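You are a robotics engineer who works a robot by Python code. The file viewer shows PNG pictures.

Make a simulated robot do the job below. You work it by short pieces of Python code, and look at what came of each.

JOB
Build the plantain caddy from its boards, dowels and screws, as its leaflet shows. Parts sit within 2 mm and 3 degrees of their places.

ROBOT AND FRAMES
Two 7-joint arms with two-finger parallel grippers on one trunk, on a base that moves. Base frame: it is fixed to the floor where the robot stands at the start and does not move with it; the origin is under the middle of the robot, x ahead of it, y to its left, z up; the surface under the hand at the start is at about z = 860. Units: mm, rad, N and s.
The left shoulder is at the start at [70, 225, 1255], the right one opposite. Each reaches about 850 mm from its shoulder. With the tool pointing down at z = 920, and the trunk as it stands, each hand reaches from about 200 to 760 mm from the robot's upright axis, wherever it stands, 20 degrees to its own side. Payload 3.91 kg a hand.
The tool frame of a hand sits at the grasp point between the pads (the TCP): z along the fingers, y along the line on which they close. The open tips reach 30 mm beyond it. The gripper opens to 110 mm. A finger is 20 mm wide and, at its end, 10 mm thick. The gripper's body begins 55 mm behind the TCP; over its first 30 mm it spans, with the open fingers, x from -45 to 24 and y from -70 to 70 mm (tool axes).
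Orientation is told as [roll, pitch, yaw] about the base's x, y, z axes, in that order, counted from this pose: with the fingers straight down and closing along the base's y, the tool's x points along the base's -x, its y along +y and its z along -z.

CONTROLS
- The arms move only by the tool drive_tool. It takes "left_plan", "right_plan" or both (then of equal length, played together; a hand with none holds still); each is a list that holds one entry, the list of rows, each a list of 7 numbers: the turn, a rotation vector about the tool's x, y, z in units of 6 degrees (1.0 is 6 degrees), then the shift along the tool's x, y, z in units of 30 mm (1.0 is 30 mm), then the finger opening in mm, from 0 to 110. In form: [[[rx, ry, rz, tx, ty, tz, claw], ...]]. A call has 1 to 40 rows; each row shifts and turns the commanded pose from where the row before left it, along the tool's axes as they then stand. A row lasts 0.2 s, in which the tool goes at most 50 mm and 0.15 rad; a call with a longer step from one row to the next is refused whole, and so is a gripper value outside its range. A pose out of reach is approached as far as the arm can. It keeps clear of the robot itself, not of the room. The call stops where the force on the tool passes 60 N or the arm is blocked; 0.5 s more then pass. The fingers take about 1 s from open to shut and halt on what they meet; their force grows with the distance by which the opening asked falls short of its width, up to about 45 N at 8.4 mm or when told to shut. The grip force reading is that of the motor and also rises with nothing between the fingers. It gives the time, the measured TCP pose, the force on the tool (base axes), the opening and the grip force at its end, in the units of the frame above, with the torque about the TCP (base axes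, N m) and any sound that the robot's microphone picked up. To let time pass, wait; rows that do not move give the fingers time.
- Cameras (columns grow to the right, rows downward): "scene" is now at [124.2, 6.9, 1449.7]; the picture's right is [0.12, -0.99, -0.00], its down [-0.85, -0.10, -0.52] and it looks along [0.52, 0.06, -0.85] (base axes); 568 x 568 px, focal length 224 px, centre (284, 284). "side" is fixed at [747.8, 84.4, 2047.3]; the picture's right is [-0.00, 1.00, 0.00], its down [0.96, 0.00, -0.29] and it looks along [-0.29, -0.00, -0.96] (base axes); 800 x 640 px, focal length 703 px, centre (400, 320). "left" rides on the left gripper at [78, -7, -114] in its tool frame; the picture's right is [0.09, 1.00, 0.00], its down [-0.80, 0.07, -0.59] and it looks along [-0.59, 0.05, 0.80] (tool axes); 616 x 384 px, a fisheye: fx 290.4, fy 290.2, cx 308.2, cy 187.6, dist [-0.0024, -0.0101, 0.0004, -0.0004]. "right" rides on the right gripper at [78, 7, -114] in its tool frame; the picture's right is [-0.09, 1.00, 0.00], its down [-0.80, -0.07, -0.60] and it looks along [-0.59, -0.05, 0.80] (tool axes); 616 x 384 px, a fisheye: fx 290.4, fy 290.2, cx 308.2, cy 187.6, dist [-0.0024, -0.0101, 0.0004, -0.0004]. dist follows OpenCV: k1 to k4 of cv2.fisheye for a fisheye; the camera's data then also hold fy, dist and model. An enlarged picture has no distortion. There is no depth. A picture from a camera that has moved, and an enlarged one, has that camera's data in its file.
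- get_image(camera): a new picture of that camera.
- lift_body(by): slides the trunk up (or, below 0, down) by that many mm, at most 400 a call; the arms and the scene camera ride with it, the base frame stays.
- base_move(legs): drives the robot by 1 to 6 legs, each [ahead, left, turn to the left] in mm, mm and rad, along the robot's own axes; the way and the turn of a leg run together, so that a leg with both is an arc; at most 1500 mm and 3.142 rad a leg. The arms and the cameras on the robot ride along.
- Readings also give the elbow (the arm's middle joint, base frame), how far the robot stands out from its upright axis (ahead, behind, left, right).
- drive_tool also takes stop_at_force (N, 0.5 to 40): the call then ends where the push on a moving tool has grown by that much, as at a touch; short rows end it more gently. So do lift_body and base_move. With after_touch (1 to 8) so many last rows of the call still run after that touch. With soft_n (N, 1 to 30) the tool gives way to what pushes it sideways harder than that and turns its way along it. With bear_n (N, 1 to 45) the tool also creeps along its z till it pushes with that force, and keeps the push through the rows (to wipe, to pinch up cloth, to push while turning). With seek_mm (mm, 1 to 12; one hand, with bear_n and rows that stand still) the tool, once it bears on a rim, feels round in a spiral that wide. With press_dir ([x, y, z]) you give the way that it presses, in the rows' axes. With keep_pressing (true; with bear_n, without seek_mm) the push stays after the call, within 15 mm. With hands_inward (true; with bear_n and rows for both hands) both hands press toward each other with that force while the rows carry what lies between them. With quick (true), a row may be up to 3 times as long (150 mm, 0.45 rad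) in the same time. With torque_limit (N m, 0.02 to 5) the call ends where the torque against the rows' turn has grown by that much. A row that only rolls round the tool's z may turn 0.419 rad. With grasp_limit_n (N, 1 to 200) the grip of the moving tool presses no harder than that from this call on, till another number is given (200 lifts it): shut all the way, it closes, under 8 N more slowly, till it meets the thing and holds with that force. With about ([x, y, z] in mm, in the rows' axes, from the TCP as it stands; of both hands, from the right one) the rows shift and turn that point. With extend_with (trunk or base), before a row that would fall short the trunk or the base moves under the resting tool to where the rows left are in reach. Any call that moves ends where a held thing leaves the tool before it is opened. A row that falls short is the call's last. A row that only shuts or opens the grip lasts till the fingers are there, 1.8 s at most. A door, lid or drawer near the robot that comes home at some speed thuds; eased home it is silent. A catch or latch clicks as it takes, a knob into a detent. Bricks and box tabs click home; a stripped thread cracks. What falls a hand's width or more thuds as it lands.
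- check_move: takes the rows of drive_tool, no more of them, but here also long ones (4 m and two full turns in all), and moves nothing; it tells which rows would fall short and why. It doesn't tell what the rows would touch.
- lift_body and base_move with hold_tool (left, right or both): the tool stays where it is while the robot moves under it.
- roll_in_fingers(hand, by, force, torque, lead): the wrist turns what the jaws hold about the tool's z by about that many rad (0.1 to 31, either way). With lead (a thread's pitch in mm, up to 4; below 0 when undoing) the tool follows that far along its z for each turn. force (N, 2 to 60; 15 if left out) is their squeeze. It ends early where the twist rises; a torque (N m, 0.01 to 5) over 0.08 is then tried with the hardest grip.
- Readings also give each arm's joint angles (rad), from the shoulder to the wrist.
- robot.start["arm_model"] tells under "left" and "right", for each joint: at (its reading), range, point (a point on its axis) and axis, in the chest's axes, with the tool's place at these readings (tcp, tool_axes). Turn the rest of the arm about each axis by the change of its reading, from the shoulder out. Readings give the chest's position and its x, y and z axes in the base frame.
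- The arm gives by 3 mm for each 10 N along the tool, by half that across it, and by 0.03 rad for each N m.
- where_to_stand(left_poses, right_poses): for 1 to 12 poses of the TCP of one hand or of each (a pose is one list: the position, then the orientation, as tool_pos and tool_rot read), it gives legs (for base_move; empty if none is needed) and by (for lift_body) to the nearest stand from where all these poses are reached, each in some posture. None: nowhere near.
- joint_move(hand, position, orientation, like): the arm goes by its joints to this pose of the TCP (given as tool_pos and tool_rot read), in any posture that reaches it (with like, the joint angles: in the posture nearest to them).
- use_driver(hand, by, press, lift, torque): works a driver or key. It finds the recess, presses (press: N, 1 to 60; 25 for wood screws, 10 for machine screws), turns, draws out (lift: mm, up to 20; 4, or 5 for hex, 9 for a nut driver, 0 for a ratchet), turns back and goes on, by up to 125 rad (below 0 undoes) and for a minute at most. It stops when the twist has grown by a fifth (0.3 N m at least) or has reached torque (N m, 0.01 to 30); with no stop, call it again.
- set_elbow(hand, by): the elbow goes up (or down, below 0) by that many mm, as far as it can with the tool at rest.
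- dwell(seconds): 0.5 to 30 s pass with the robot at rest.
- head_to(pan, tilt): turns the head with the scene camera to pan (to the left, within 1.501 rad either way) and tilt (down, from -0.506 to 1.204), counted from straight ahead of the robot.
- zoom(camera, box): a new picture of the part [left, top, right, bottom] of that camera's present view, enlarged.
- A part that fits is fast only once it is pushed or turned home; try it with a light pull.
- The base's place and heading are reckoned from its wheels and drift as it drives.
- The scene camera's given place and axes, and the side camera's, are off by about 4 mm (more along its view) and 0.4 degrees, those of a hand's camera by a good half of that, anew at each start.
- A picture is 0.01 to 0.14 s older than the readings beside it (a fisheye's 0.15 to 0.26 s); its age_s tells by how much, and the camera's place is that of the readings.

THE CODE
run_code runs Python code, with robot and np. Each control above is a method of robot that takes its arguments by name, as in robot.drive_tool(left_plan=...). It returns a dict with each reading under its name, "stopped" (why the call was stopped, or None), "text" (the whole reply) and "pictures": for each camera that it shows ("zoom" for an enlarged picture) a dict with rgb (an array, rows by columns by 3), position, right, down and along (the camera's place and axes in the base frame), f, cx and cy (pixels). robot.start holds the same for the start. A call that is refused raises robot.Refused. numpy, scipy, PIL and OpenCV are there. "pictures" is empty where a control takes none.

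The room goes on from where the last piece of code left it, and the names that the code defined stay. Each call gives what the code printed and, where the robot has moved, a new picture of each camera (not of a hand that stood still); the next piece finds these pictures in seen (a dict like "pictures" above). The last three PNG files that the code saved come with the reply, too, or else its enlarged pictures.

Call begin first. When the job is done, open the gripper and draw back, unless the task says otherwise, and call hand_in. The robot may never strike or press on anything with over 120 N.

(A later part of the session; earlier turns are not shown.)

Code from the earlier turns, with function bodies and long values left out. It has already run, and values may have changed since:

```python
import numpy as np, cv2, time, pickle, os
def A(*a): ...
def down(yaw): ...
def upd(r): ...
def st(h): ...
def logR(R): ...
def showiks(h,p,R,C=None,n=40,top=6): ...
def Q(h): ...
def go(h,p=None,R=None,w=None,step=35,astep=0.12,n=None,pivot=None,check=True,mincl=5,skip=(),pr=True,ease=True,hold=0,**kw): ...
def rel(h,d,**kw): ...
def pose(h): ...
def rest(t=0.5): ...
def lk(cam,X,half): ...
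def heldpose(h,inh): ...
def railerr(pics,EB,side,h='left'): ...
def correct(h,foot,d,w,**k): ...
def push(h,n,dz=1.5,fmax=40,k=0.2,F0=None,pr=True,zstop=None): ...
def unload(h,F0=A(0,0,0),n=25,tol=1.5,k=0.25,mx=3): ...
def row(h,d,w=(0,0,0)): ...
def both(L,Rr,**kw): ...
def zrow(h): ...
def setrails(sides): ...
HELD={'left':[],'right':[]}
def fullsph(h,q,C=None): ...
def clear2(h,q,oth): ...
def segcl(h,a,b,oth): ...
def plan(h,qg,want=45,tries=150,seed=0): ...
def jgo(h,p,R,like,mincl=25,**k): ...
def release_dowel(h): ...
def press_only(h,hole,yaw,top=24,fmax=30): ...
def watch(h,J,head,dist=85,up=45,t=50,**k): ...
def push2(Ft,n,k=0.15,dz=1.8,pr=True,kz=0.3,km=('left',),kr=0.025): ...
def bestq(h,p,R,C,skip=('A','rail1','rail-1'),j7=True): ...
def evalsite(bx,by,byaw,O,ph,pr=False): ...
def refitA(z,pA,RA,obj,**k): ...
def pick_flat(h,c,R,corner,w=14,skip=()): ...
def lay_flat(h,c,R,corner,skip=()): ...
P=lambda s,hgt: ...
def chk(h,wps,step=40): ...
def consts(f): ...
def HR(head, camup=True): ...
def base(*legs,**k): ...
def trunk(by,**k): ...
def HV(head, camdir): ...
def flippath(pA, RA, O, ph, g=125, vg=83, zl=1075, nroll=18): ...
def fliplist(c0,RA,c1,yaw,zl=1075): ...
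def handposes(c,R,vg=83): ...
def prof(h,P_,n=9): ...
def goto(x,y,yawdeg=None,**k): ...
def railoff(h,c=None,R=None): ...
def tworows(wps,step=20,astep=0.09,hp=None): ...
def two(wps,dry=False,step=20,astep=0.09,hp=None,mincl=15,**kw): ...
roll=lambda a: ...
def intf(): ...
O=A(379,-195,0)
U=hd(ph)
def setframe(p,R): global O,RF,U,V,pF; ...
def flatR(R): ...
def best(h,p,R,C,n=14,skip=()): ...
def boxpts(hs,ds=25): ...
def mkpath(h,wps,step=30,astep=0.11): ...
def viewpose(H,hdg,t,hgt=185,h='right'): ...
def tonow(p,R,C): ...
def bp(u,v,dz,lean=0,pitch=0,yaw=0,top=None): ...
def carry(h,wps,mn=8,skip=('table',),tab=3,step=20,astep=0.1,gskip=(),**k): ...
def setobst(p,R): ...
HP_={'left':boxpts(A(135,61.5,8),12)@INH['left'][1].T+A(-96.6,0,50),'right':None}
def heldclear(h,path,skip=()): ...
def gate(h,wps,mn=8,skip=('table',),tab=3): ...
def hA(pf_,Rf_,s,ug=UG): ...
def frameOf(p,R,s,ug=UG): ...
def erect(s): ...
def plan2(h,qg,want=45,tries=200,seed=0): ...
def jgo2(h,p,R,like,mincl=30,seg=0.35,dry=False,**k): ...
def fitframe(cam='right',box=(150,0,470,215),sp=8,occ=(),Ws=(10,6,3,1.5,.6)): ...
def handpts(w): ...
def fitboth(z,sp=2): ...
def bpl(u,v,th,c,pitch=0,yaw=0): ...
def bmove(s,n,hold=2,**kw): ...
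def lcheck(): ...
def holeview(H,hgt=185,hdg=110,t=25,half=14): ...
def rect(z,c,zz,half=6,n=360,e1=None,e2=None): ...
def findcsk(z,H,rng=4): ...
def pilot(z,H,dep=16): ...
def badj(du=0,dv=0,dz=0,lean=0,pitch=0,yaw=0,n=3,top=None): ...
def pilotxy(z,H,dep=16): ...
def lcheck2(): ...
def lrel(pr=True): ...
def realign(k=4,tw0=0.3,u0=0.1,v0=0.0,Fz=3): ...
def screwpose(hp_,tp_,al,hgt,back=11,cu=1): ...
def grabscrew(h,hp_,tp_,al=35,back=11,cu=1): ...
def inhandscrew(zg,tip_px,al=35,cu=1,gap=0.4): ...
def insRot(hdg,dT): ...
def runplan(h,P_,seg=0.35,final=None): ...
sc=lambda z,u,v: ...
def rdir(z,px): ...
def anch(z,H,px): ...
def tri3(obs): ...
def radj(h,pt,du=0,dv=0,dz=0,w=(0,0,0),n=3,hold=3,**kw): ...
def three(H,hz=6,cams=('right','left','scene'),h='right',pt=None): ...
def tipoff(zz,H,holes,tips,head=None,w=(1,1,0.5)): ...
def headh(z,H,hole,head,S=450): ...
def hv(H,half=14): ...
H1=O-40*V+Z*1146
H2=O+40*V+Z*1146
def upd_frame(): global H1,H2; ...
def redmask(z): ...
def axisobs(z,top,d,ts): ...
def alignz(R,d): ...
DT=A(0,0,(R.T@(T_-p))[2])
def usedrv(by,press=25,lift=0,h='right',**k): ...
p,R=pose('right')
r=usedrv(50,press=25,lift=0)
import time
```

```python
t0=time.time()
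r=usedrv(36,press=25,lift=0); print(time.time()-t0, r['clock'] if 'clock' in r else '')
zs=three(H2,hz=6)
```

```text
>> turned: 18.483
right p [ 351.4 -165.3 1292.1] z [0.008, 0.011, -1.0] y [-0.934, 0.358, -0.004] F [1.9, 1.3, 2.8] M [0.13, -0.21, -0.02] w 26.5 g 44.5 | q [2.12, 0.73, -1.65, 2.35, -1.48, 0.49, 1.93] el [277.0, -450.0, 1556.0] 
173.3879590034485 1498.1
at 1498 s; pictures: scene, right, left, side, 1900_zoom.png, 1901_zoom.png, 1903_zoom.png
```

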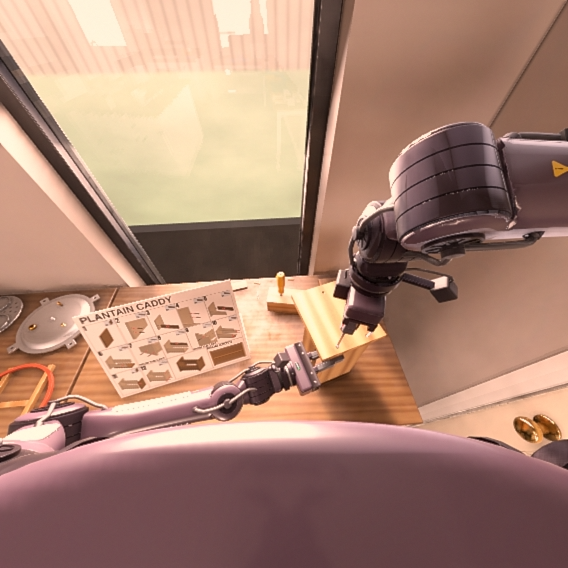

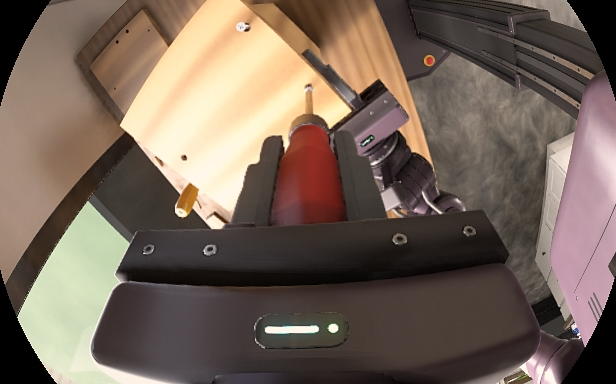

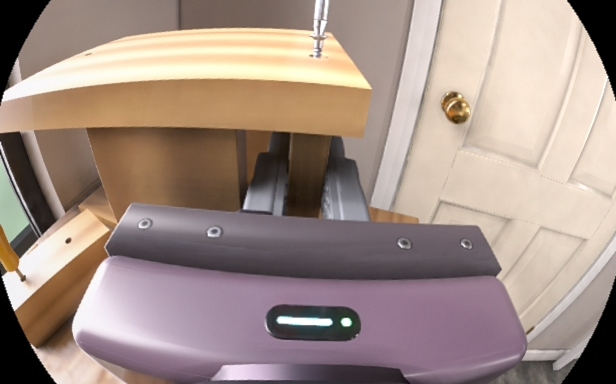

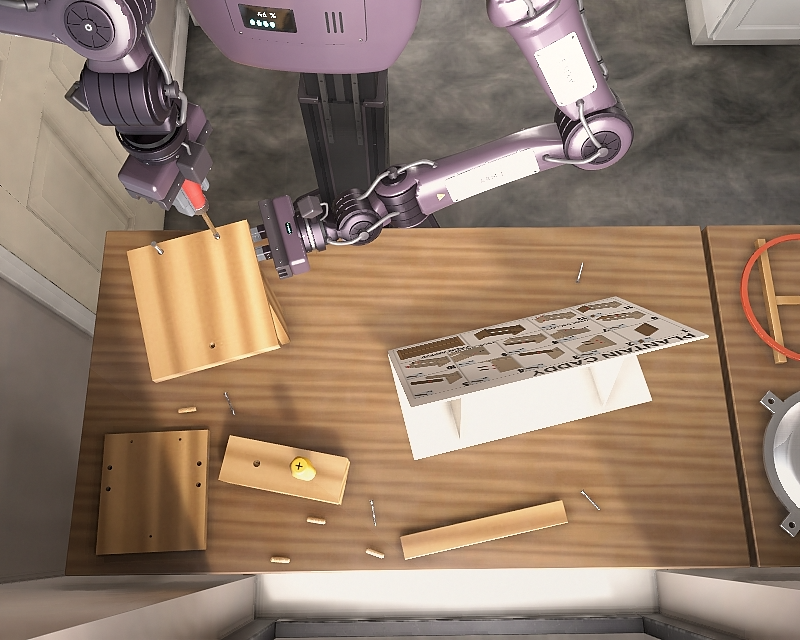

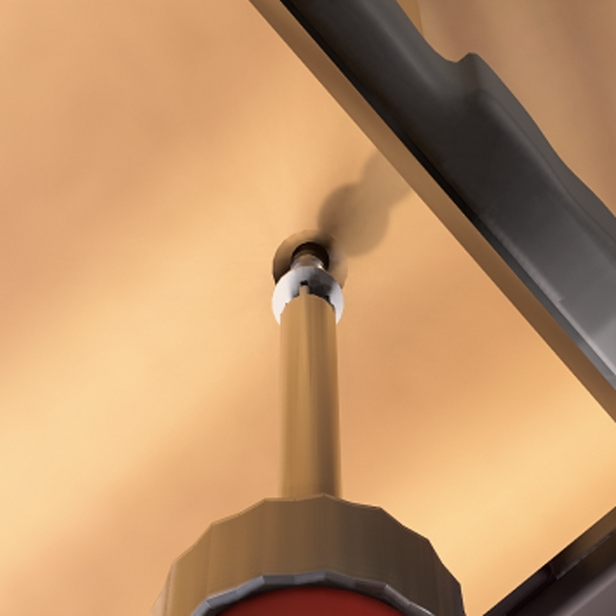

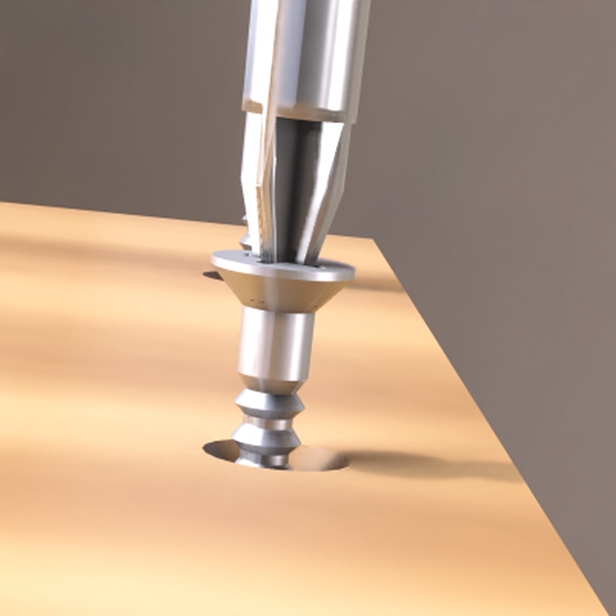

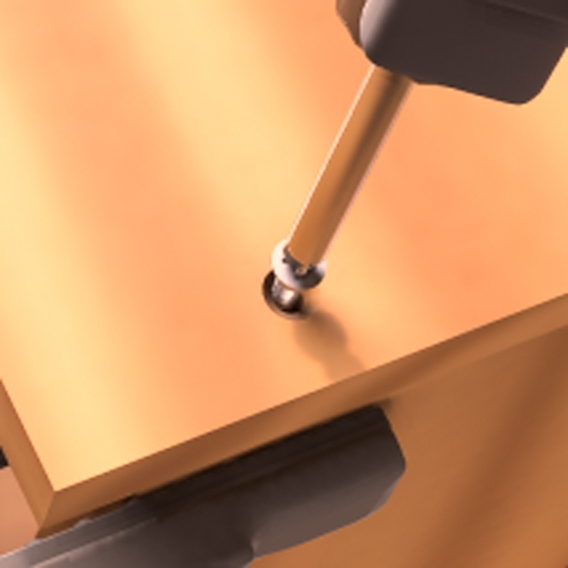

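```python
rel('right',A(0,0,22),n=4,hold=1,check=False)
rest(0.6)
print(lrel())
zs=three(H1,hz=14)
```

```text
right p [ 350.7 -165.  1311. ] z [0.003, 0.004, -1.0] y [-0.933, 0.36, -0.001] F [0.0, 0.6, -0.6] M [0.01, -0.01, 0.02] w 26.5 g 45.3 | q [2.27, 0.72, -1.73, 2.33, -1.42, 0.58, 1.93] el [261.0, -446.0, 1587.0] 
L top [1.09 0.28 0.6 ] foot [ 1.65 -1.65] twist 0.61 | frame [ 362.89 -199.72 1129.27] 16.94 F [-0.7, -0.3, -0.2]
(array([1.09, 0.28, 0.6 ]), array([   1.65,   -1.65, -269.39]), np.float64(0.6086789796549862), array([ 362.89, -199.72, 1129.27]), array([[ 0.96,  0.29, -0.  ],
       [ 0.29, -0.96, -0.  ],
       [-0.  , -0.  , -1.  ]]))
at 1500 s; pictures: scene, right, left, side, 1908_zoom.png, 1909_zoom.png, 1911_zoom.png
```

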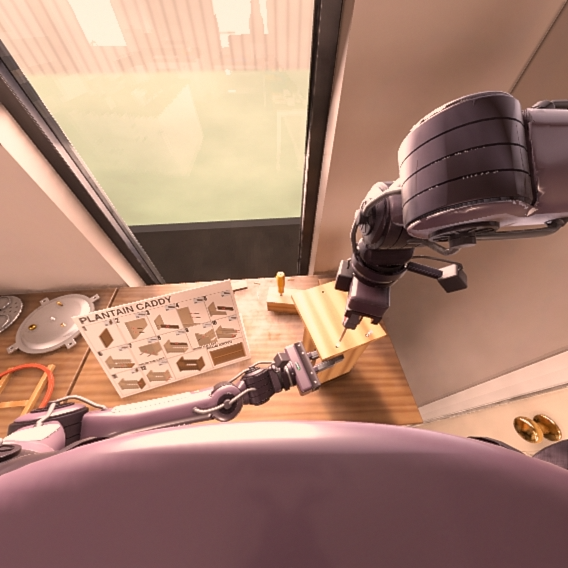

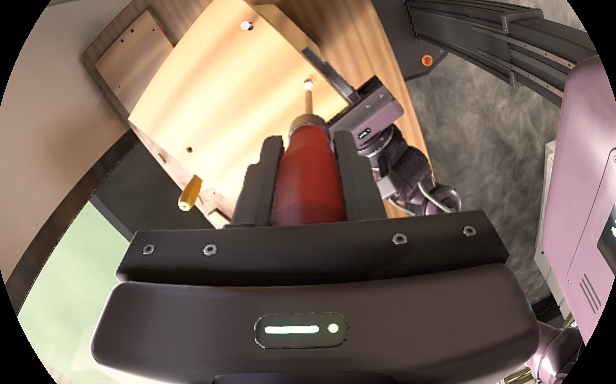

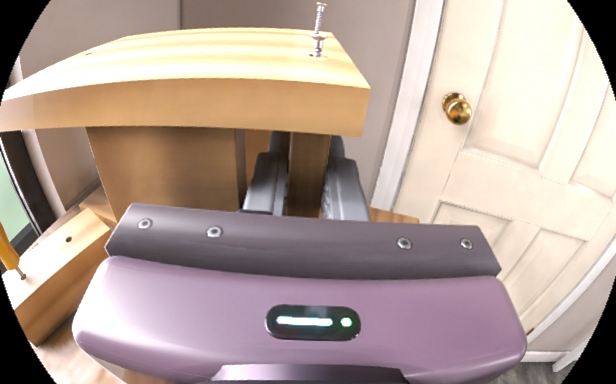

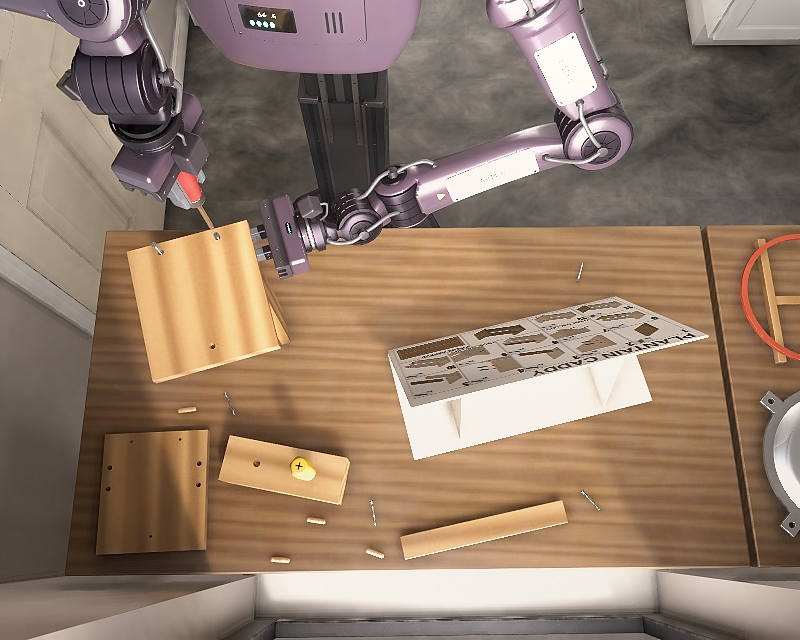

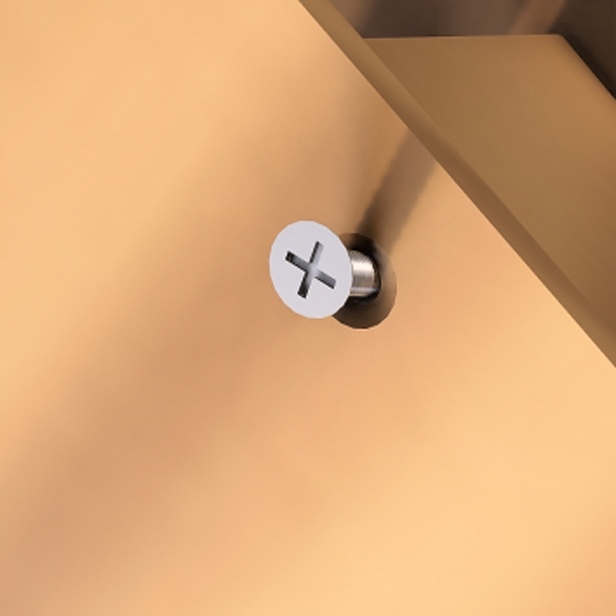

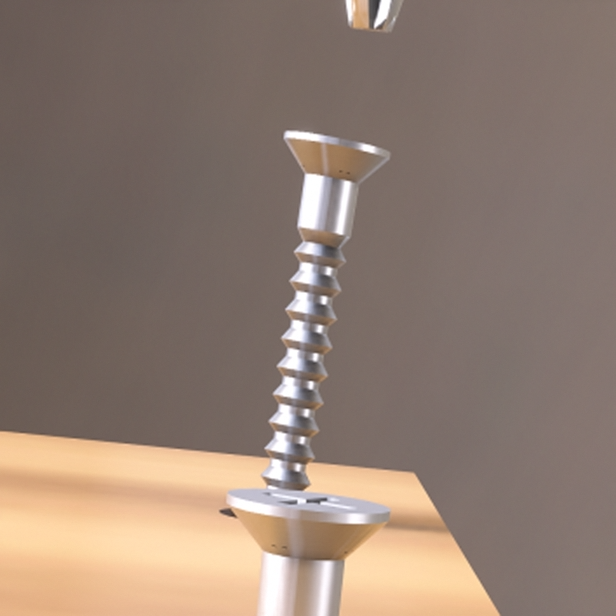

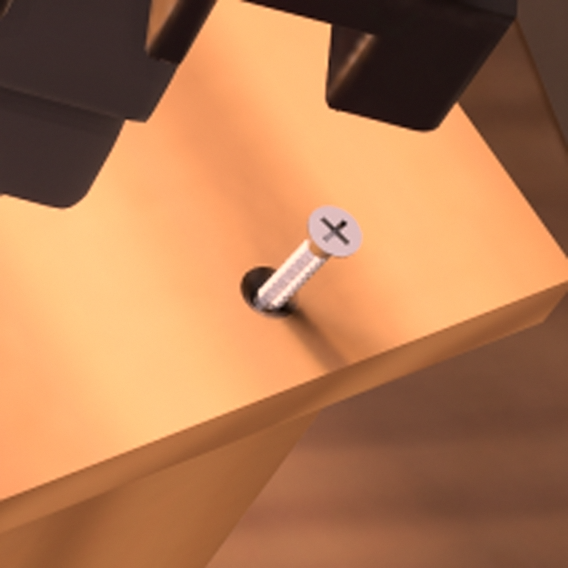

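```python
badj(du=-0.8)
rest(0.6)
x=lrel()
zs=three(H1,hz=14)
```

```text
left p [ 349.8 -153.2 1090.1] z [0.299, -0.954, 0.007] y [-0.954, -0.299, -0.002] F [-1.4, 0.6, 1.2] M [-0.02, 0.05, -0.1] w 15.6 g 45.0 | q [0.31, 0.65, -1.42, 1.88, 0.22, 0.21, -2.69] el [205.0, 356.0, 1196.0] 
L top [1.06 0.23 0.72] foot [ 1.68 -1.7 ] twist 0.64 | frame [ 362.51 -199.78 1129.08] 16.88 F [-1.1, 0.6, 1.9]
at 1502 s; pictures: scene, left, side, 1916_zoom.png, 1917_zoom.png, 1919_zoom.png
```

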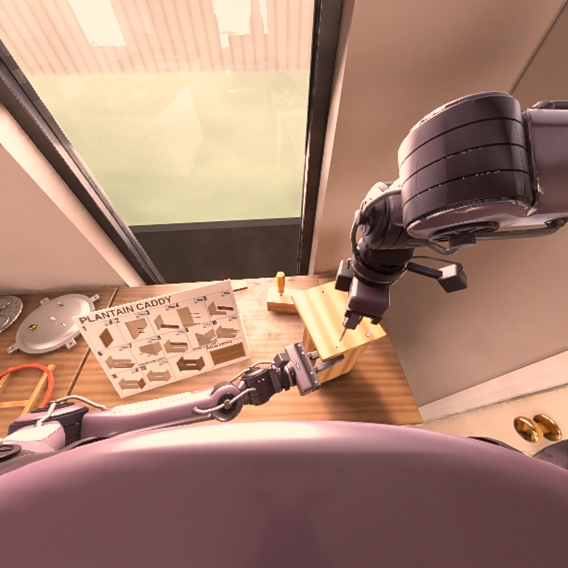

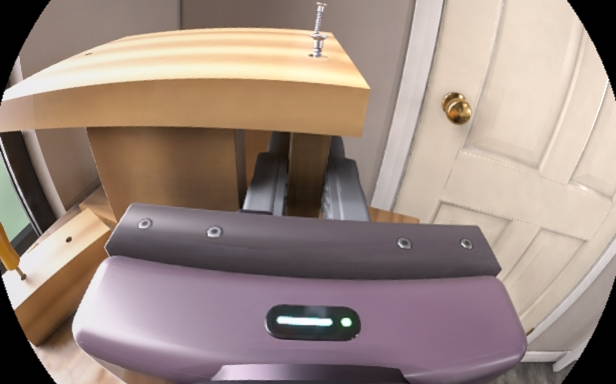

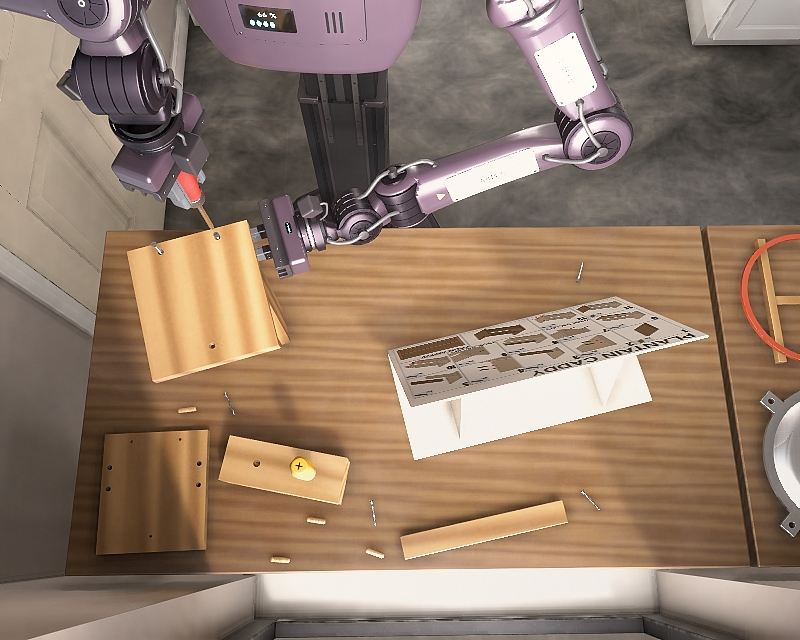

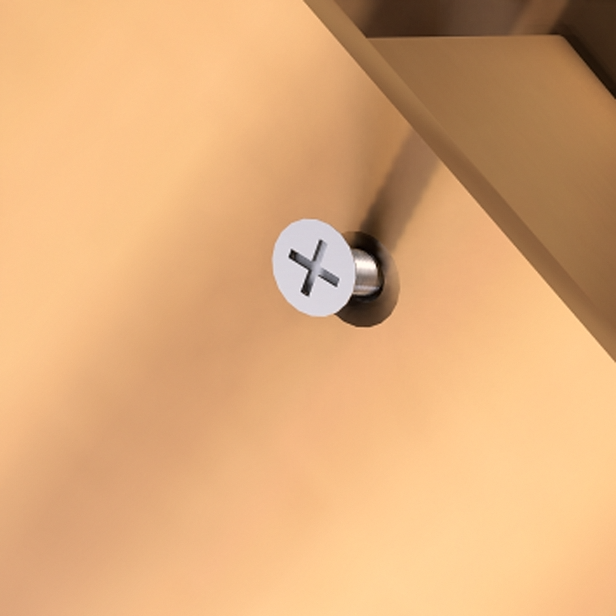

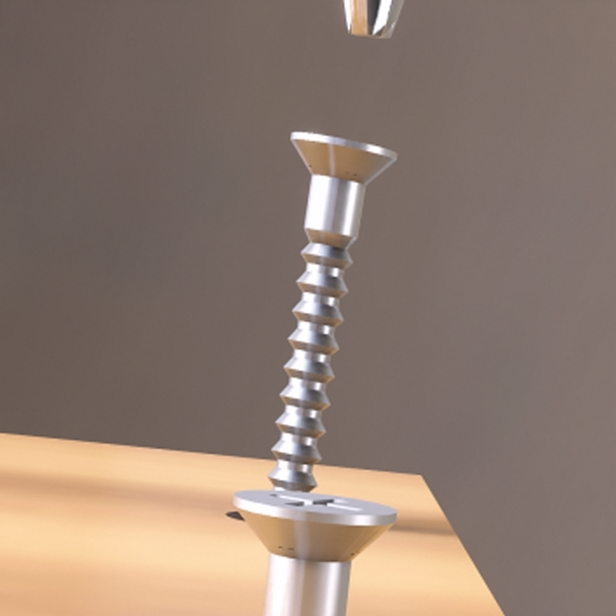

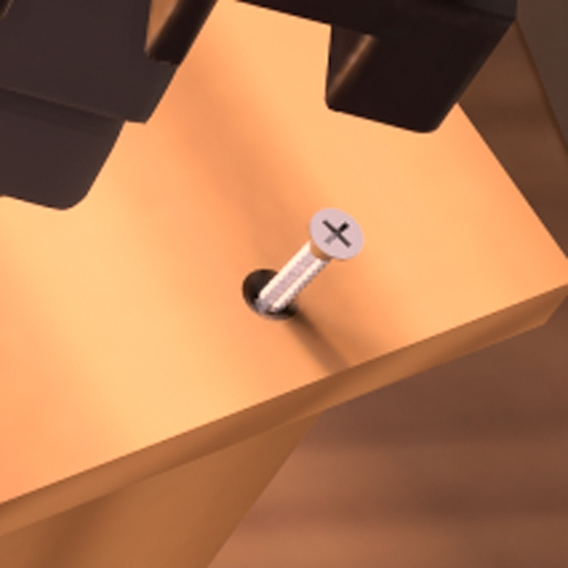

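```python
p,R=pose('right')
tipH1=A(373.4,-240.4,1177)
for y in (70,100,125,150):
    print(y); showiks('right',tipH1+A(0,0,142),down(y),n=30,top=3)
print(HP_.keys(), HELD)
print(chk('right',[(p+A(0,0,18),R),(tipH1+A(0,0,152),down(125)),(tipH1+A(0,0,142),down(125))]))
```

```text
70
  q [2.71, 0.79, -2.3, 2.29, -1.22, 0.66, 1.62] mg 0.22 el [178.0, -460.0, 1634.0] (130, 'wallR5') 78
  q [-0.33, 2.42, 0.72, 2.3, -1.09, 0.7, 1.65] mg 0.14 el [164.0, -445.0, 1654.0] (145, 'wallR5') 76
  q [-0.67, 2.25, 1.12, 2.27, -1.44, 0.59, 1.59] mg 0.03 el [206.0, -481.0, 1591.0] (109, 'wallR5') 83
100
  q [2.74, 0.77, -2.34, 2.3, -1.18, 0.67, 1.11] mg 0.22 el [174.0, -456.0, 1640.0] (134, 'wallR5') 77
  q [-0.44, 2.35, 0.85, 2.29, -1.22, 0.66, 1.1] mg 0.22 el [179.0, -461.0, 1633.0] (129, 'wallR5') 78
  q [2.55, 0.86, -2.11, 2.28, -1.38, 0.61, 1.07] mg 0.09 el [198.0, -476.0, 1604.0] (114, 'wallR5') 81
125
  q [2.74, 0.77, -2.34, 2.3, -1.18, 0.67, 0.67] mg 0.22 el [174.0, -457.0, 1639.0] (133, 'wallR5') 77
  q [-0.38, 2.39, 0.78, 2.3, -1.15, 0.68, 0.68] mg 0.18 el [171.0, -453.0, 1644.0] (137, 'wallR5') 77
  q [-0.67, 2.26, 1.12, 2.27, -1.44, 0.59, 0.63] mg 0.03 el [206.0, -481.0, 1592.0] (109, 'wallR5') 83
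150
  q [2.74, 0.77, -2.34, 2.3, -1.18, 0.67, 0.24] mg 0.22 el [174.0, -457.0, 1640.0] (133, 'wallR5') 77
  q [-0.36, 2.4, 0.75, 2.3, -1.13, 0.69, 0.25] mg 0.16 el [168.0, -450.0, 1649.0] (140, 'wallR5') 76
  q [-0.68, 2.25, 1.13, 2.27, -1.44, 0.59, 0.19] mg 0.02 el [207.0, -482.0, 1590.0] (108, 'wallR5') 83
dict_keys(['left', 'right']) {'left': [], 'right': [(array([ 0.,  0., 40.]), 16), (array([ 0.,  0., 65.]), 15), (array([ 0.,  0., 90.]), 6), (array([  0.,   0., 110.]), 6), (array([  0.,   0., 130.]), 6), (array([  0.  ,   0.  , 138.21]), 5)]}
9 every row is in reach {'ok': True, 'cl': (109, 'wallR5'), 'sc': 53, 'mg': 0.02}
None
at 1502 s; pictures: scene, side
```

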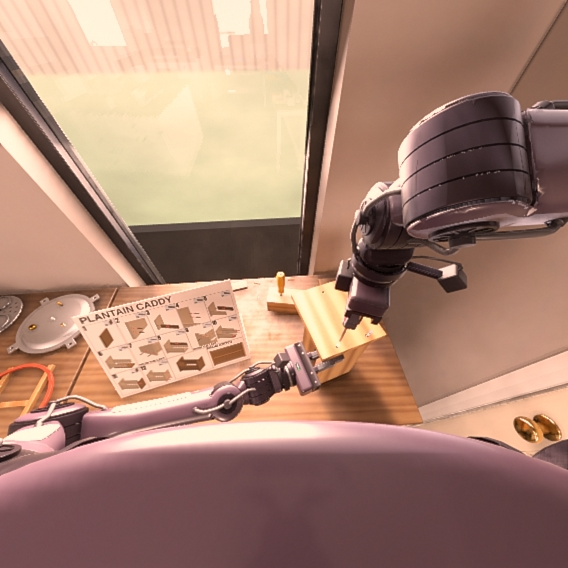

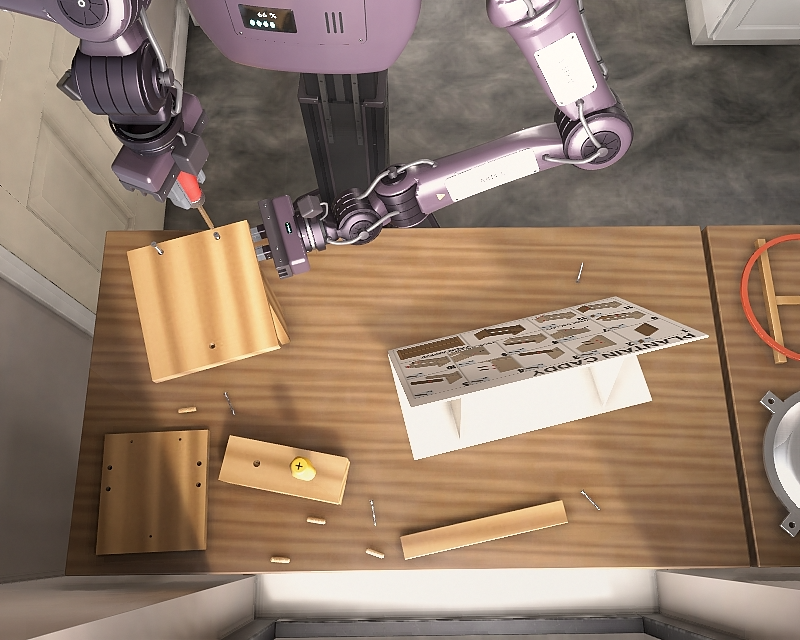

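```python
p,R=pose('right')
go('right',p+A(0,0,18),R,n=3,check=False,pr=False)
go('right',tipH1+A(0,0,152),down(125),step=12,astep=0.1,check=False,pr=False)
r=robot.set_elbow(hand='right',by=50); upd(r)
go('right',tipH1+A(0,0,140),down(125),n=3,hold=2,check=False)
rest(0.6)
p,R=pose('right'); print(p+R@DT)
zs=three(H1,hz=22)
```

```text
right p [ 374.8 -240.3 1318. ] z [0.005, -0.005, -1.0] y [-0.813, -0.583, -0.001] F [0.9, -0.2, -0.8] M [0.03, -0.02, 0.0] w 26.5 g 44.8 | q [2.81, 0.73, -2.4, 2.32, -1.12, 0.69, 0.69] el [166.0, -447.0, 1650.0] 
[ 375.49 -241.13 1175.89]
at 1509 s; pictures: scene, right, left, side, 1928_zoom.png, 1929_zoom.png, 1931_zoom.png
```

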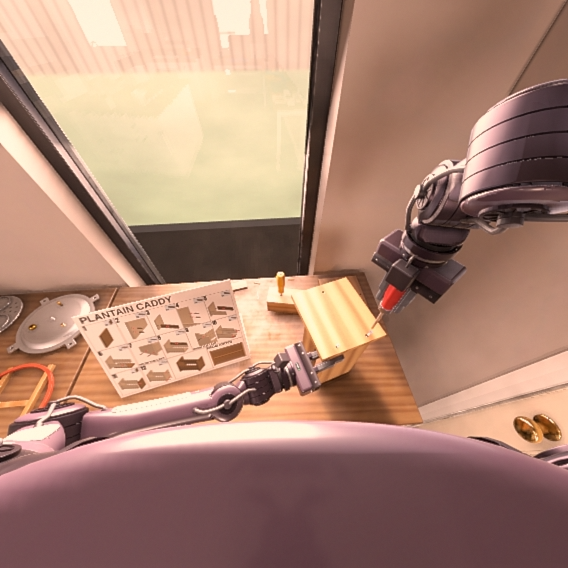

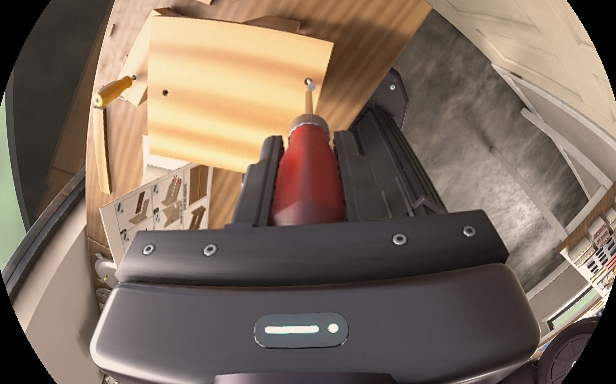

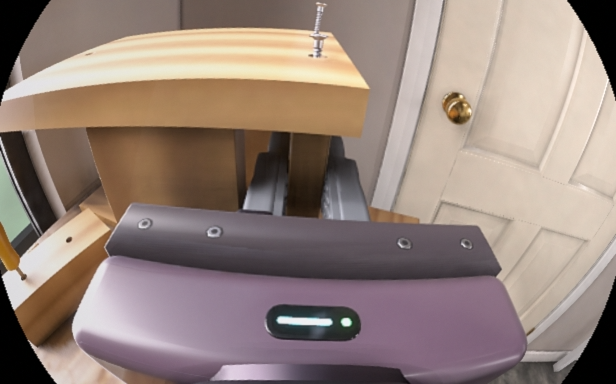

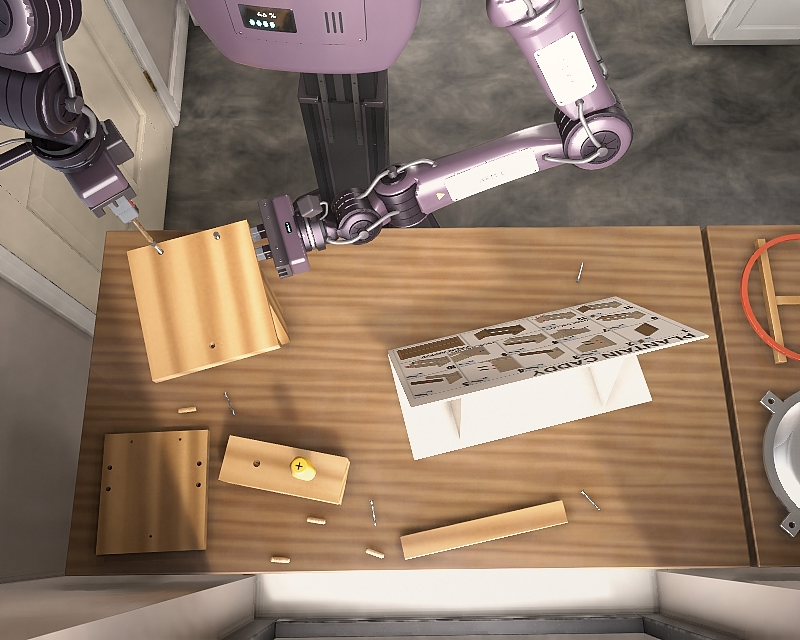

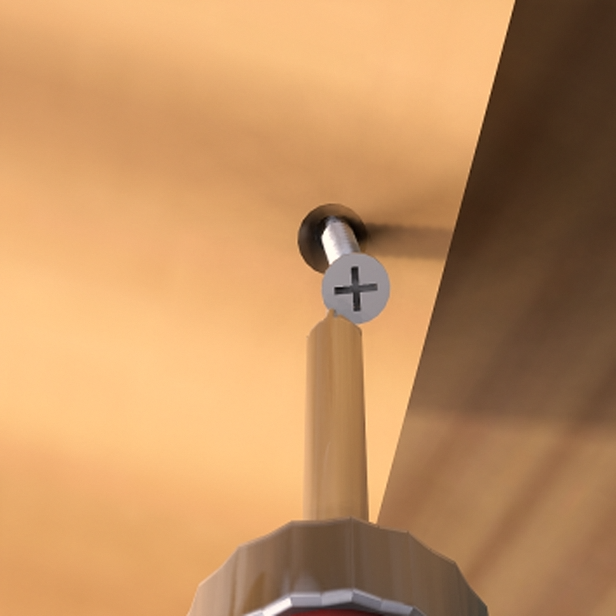

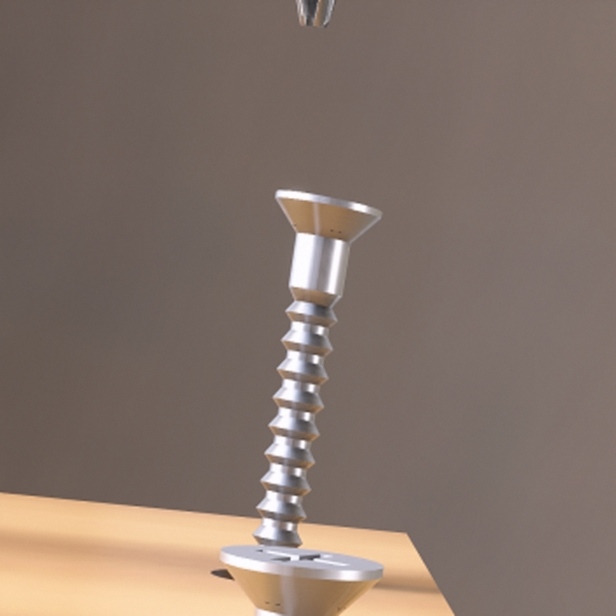

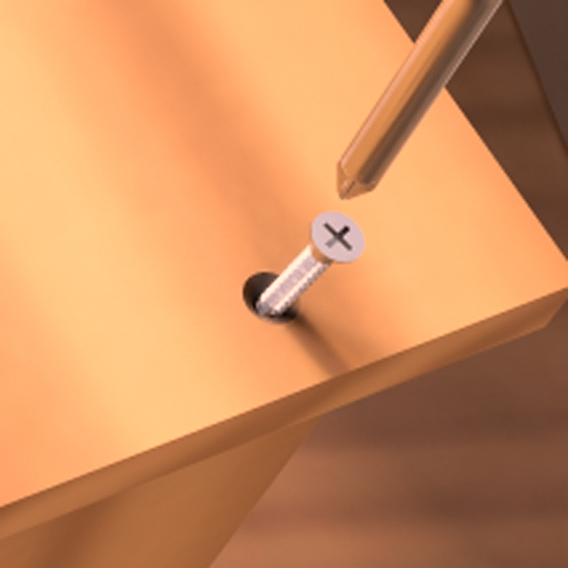

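```python
Hh=H1+A(0,0,22)
o=tipoff(zs,Hh,[(356,288),(329,201),(338,236)],[(333,309),(314,26),(344,198)])
print(o)
o=tipoff(zs,H1,[(332,239),(262,574),(270,297)],[(356,288),(329,201),(338,236)])
```

```text
tip [2.32 0.56 9.4 ] [0.52, 0.39, 1.03]
tip (first two) [2.5  0.13 9.78] [0.26, 0.26]
[2.32 0.56 9.4 ]
tip [-2.54 -1.35 23.96] [0.3, 0.27, 0.69]
tip (first two) [-2.45 -1.68 24.22] [0.09, 0.09]
at 1509 s; pictures: none, as the robot has not moved
```

```python
def h1pic():
    z=lk('left',H1+A(0,0,12),18); return z
ims=[]
for k in range(2):
    badj(du=-0.9)
    rest(0.6)
    x=lrel(); print(np.degrees(logR(x[4]@RF.T)).round(2))
    z=h1pic()
```

```text
left p [ 349.5 -154.7 1090.4] z [0.302, -0.953, 0.007] y [-0.953, -0.302, -0.004] F [0.3, 0.8, 2.8] M [0.07, 0.01, -0.05] w 15.6 g 45.0 | q [0.31, 0.65, -1.42, 1.88, 0.22, 0.21, -2.7] el [205.0, 356.0, 1196.0] 
L top [0.92 0.15 0.81] foot [ 1.71 -1.78] twist 0.71 | frame [ 362.56 -201.   1129.35] 16.96 F [-0.2, 1.7, 2.1]
[ 0.07 -0.01 -0.09]
left p [ 349.3 -154.8 1090.5] z [0.301, -0.953, 0.006] y [-0.953, -0.301, -0.004] F [2.1, 0.2, 2.6] M [-0.05, 0.0, -0.09] w 15.6 g 45.4 | q [0.3, 0.65, -1.42, 1.88, 0.22, 0.2, -2.7] el [205.0, 356.0, 1196.0] 
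L top [0.73 0.16 0.79] foot [ 1.76 -1.75] twist 0.74 | frame [ 362.44 -201.03 1129.39] 16.95 F [1.5, 0.0, 2.8]
[ 0.04 -0.04 -0.1 ]
at 1513 s; pictures: scene, left, side, 1936_zoom.png, 1939_zoom.png, 1940_zoom.png
```

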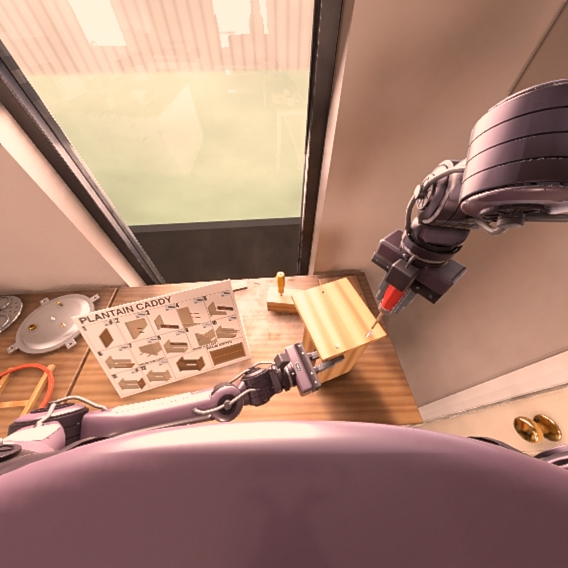

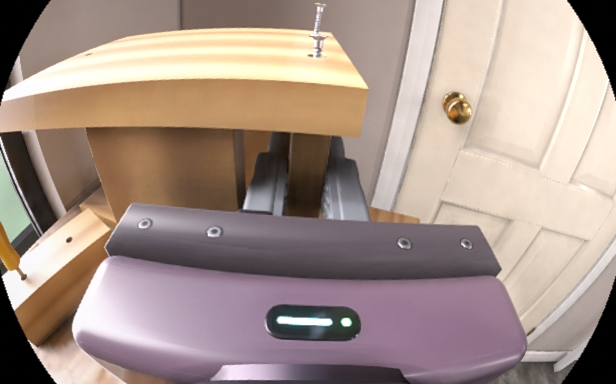

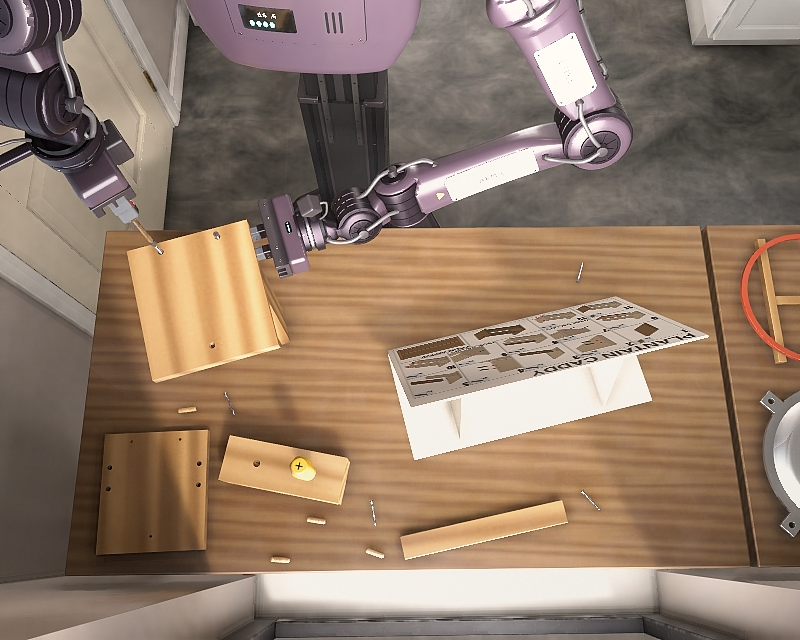

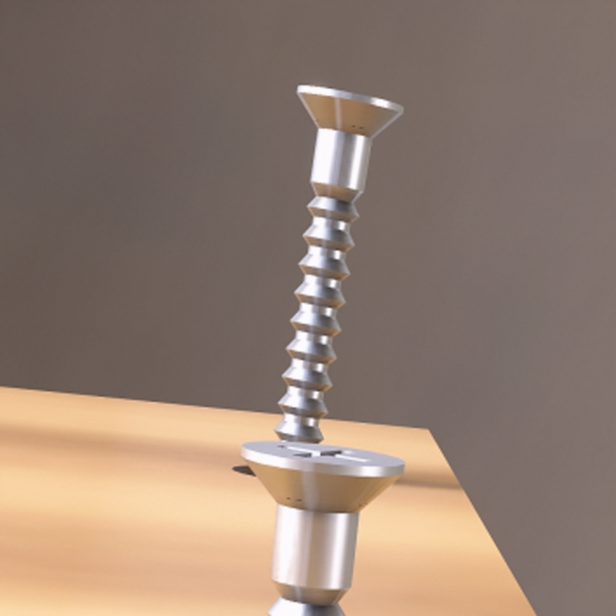

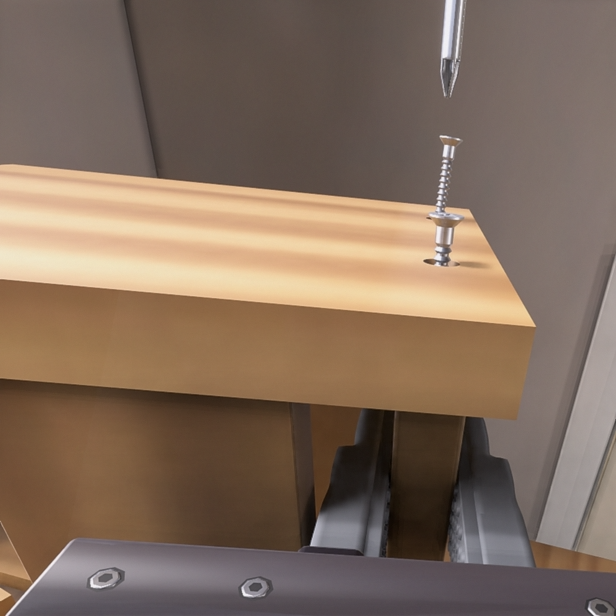

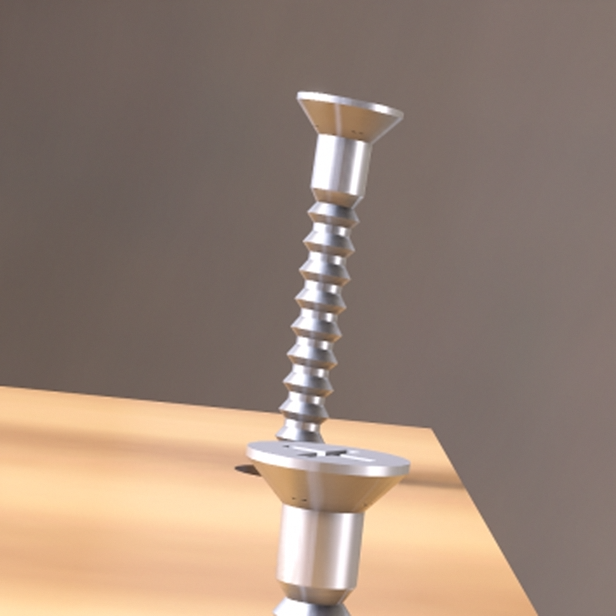

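```python
for k in range(2):
    badj(du=-0.7,yaw=-0.25,dz=-0.15)
    rest(0.6)
    x=lrel(); print(np.degrees(logR(x[4]@RF.T)).round(2))
z=h1pic()
```

```text
left p [ 347.  -155.2 1090.5] z [0.301, -0.953, 0.007] y [-0.953, -0.301, -0.011] F [1.9, 1.7, 2.6] M [0.04, -0.14, -0.04] w 15.6 g 45.5 | q [0.3, 0.65, -1.42, 1.88, 0.23, 0.2, -2.71] el [200.0, 359.0, 1199.0] 
L top [0.42 0.2  0.78] foot [ 2.89 -1.71] twist 0.56 | frame [ 361.12 -201.06 1129.35] 17.08 F [1.2, 1.2, 1.8]
[ 0.01 -0.07  0.04]
left p [ 346.9 -155.4 1090.5] z [0.304, -0.953, 0.006] y [-0.953, -0.304, -0.009] F [0.9, 2.0, 2.7] M [-0.03, -0.26, 0.19] w 15.6 g 45.1 | q [0.3, 0.65, -1.42, 1.88, 0.23, 0.2, -2.7] el [204.0, 360.0, 1197.0] 
L top [0.23 0.19 0.72] foot [ 2.75 -1.6 ] twist 0.38 | frame [ 360.77 -201.18 1129.24] 17.19 F [1.3, 2.5, 2.3]
[ 0.01 -0.03  0.14]
at 1516 s; pictures: scene, left, side, 1944_zoom.png, 1947_zoom.png, 1948_zoom.png
```

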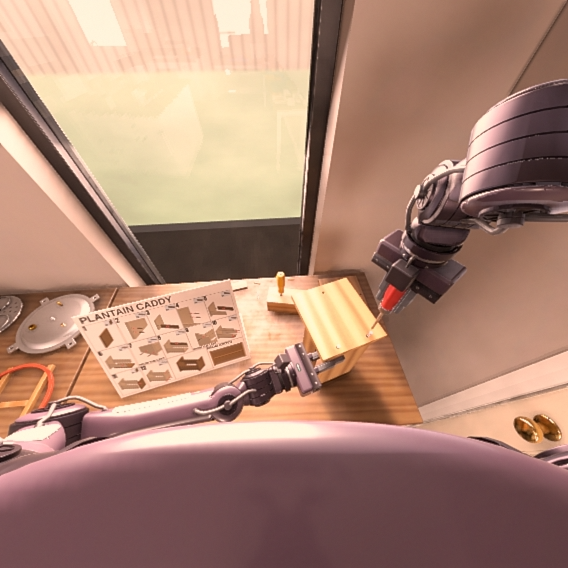

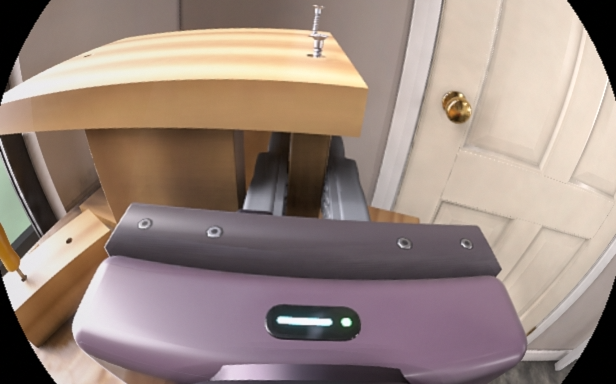

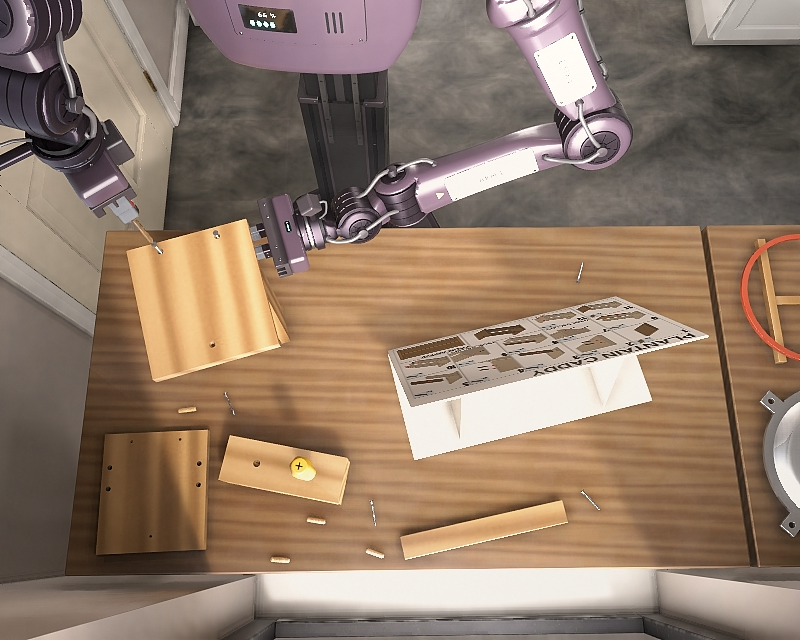

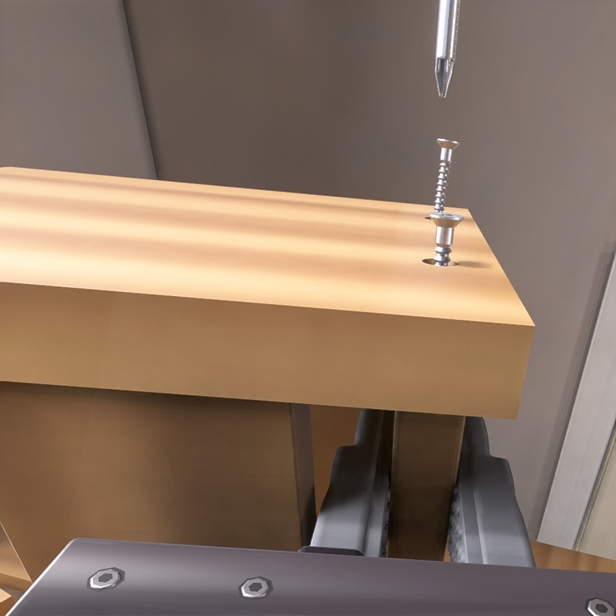

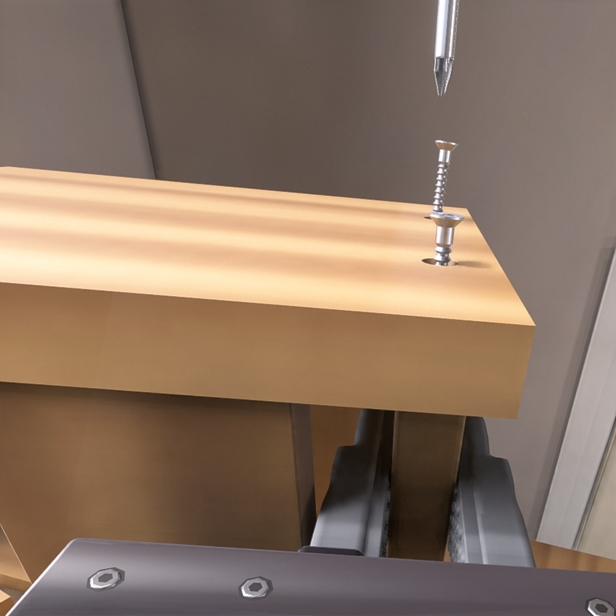

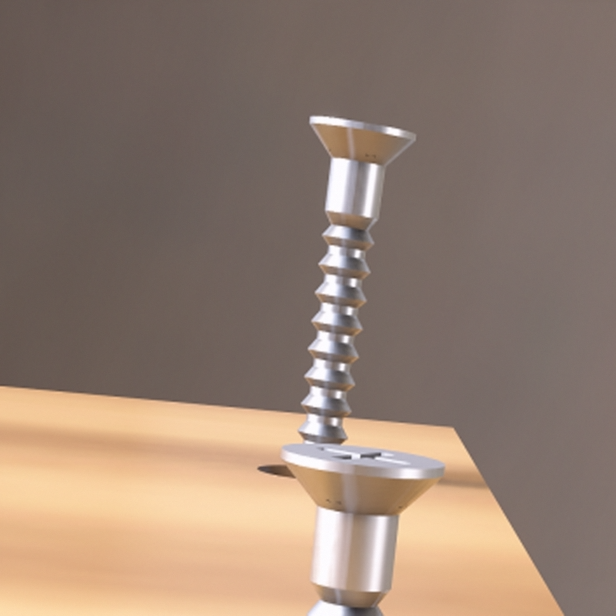

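```python
setframe(x[3],x[4]) if False else None
print(H1,H2,O)
H1n=H1+A(-3.2,-1.4,0)
zs=three(H1n,hz=22)
```

```text
[ 375.76 -238.08 1146.  ] [ 352.32 -161.59 1146.  ] [ 364.04 -199.84    0.  ]
at 1516 s; pictures: 1950_zoom.png, 1951_zoom.png, 1953_zoom.png
```

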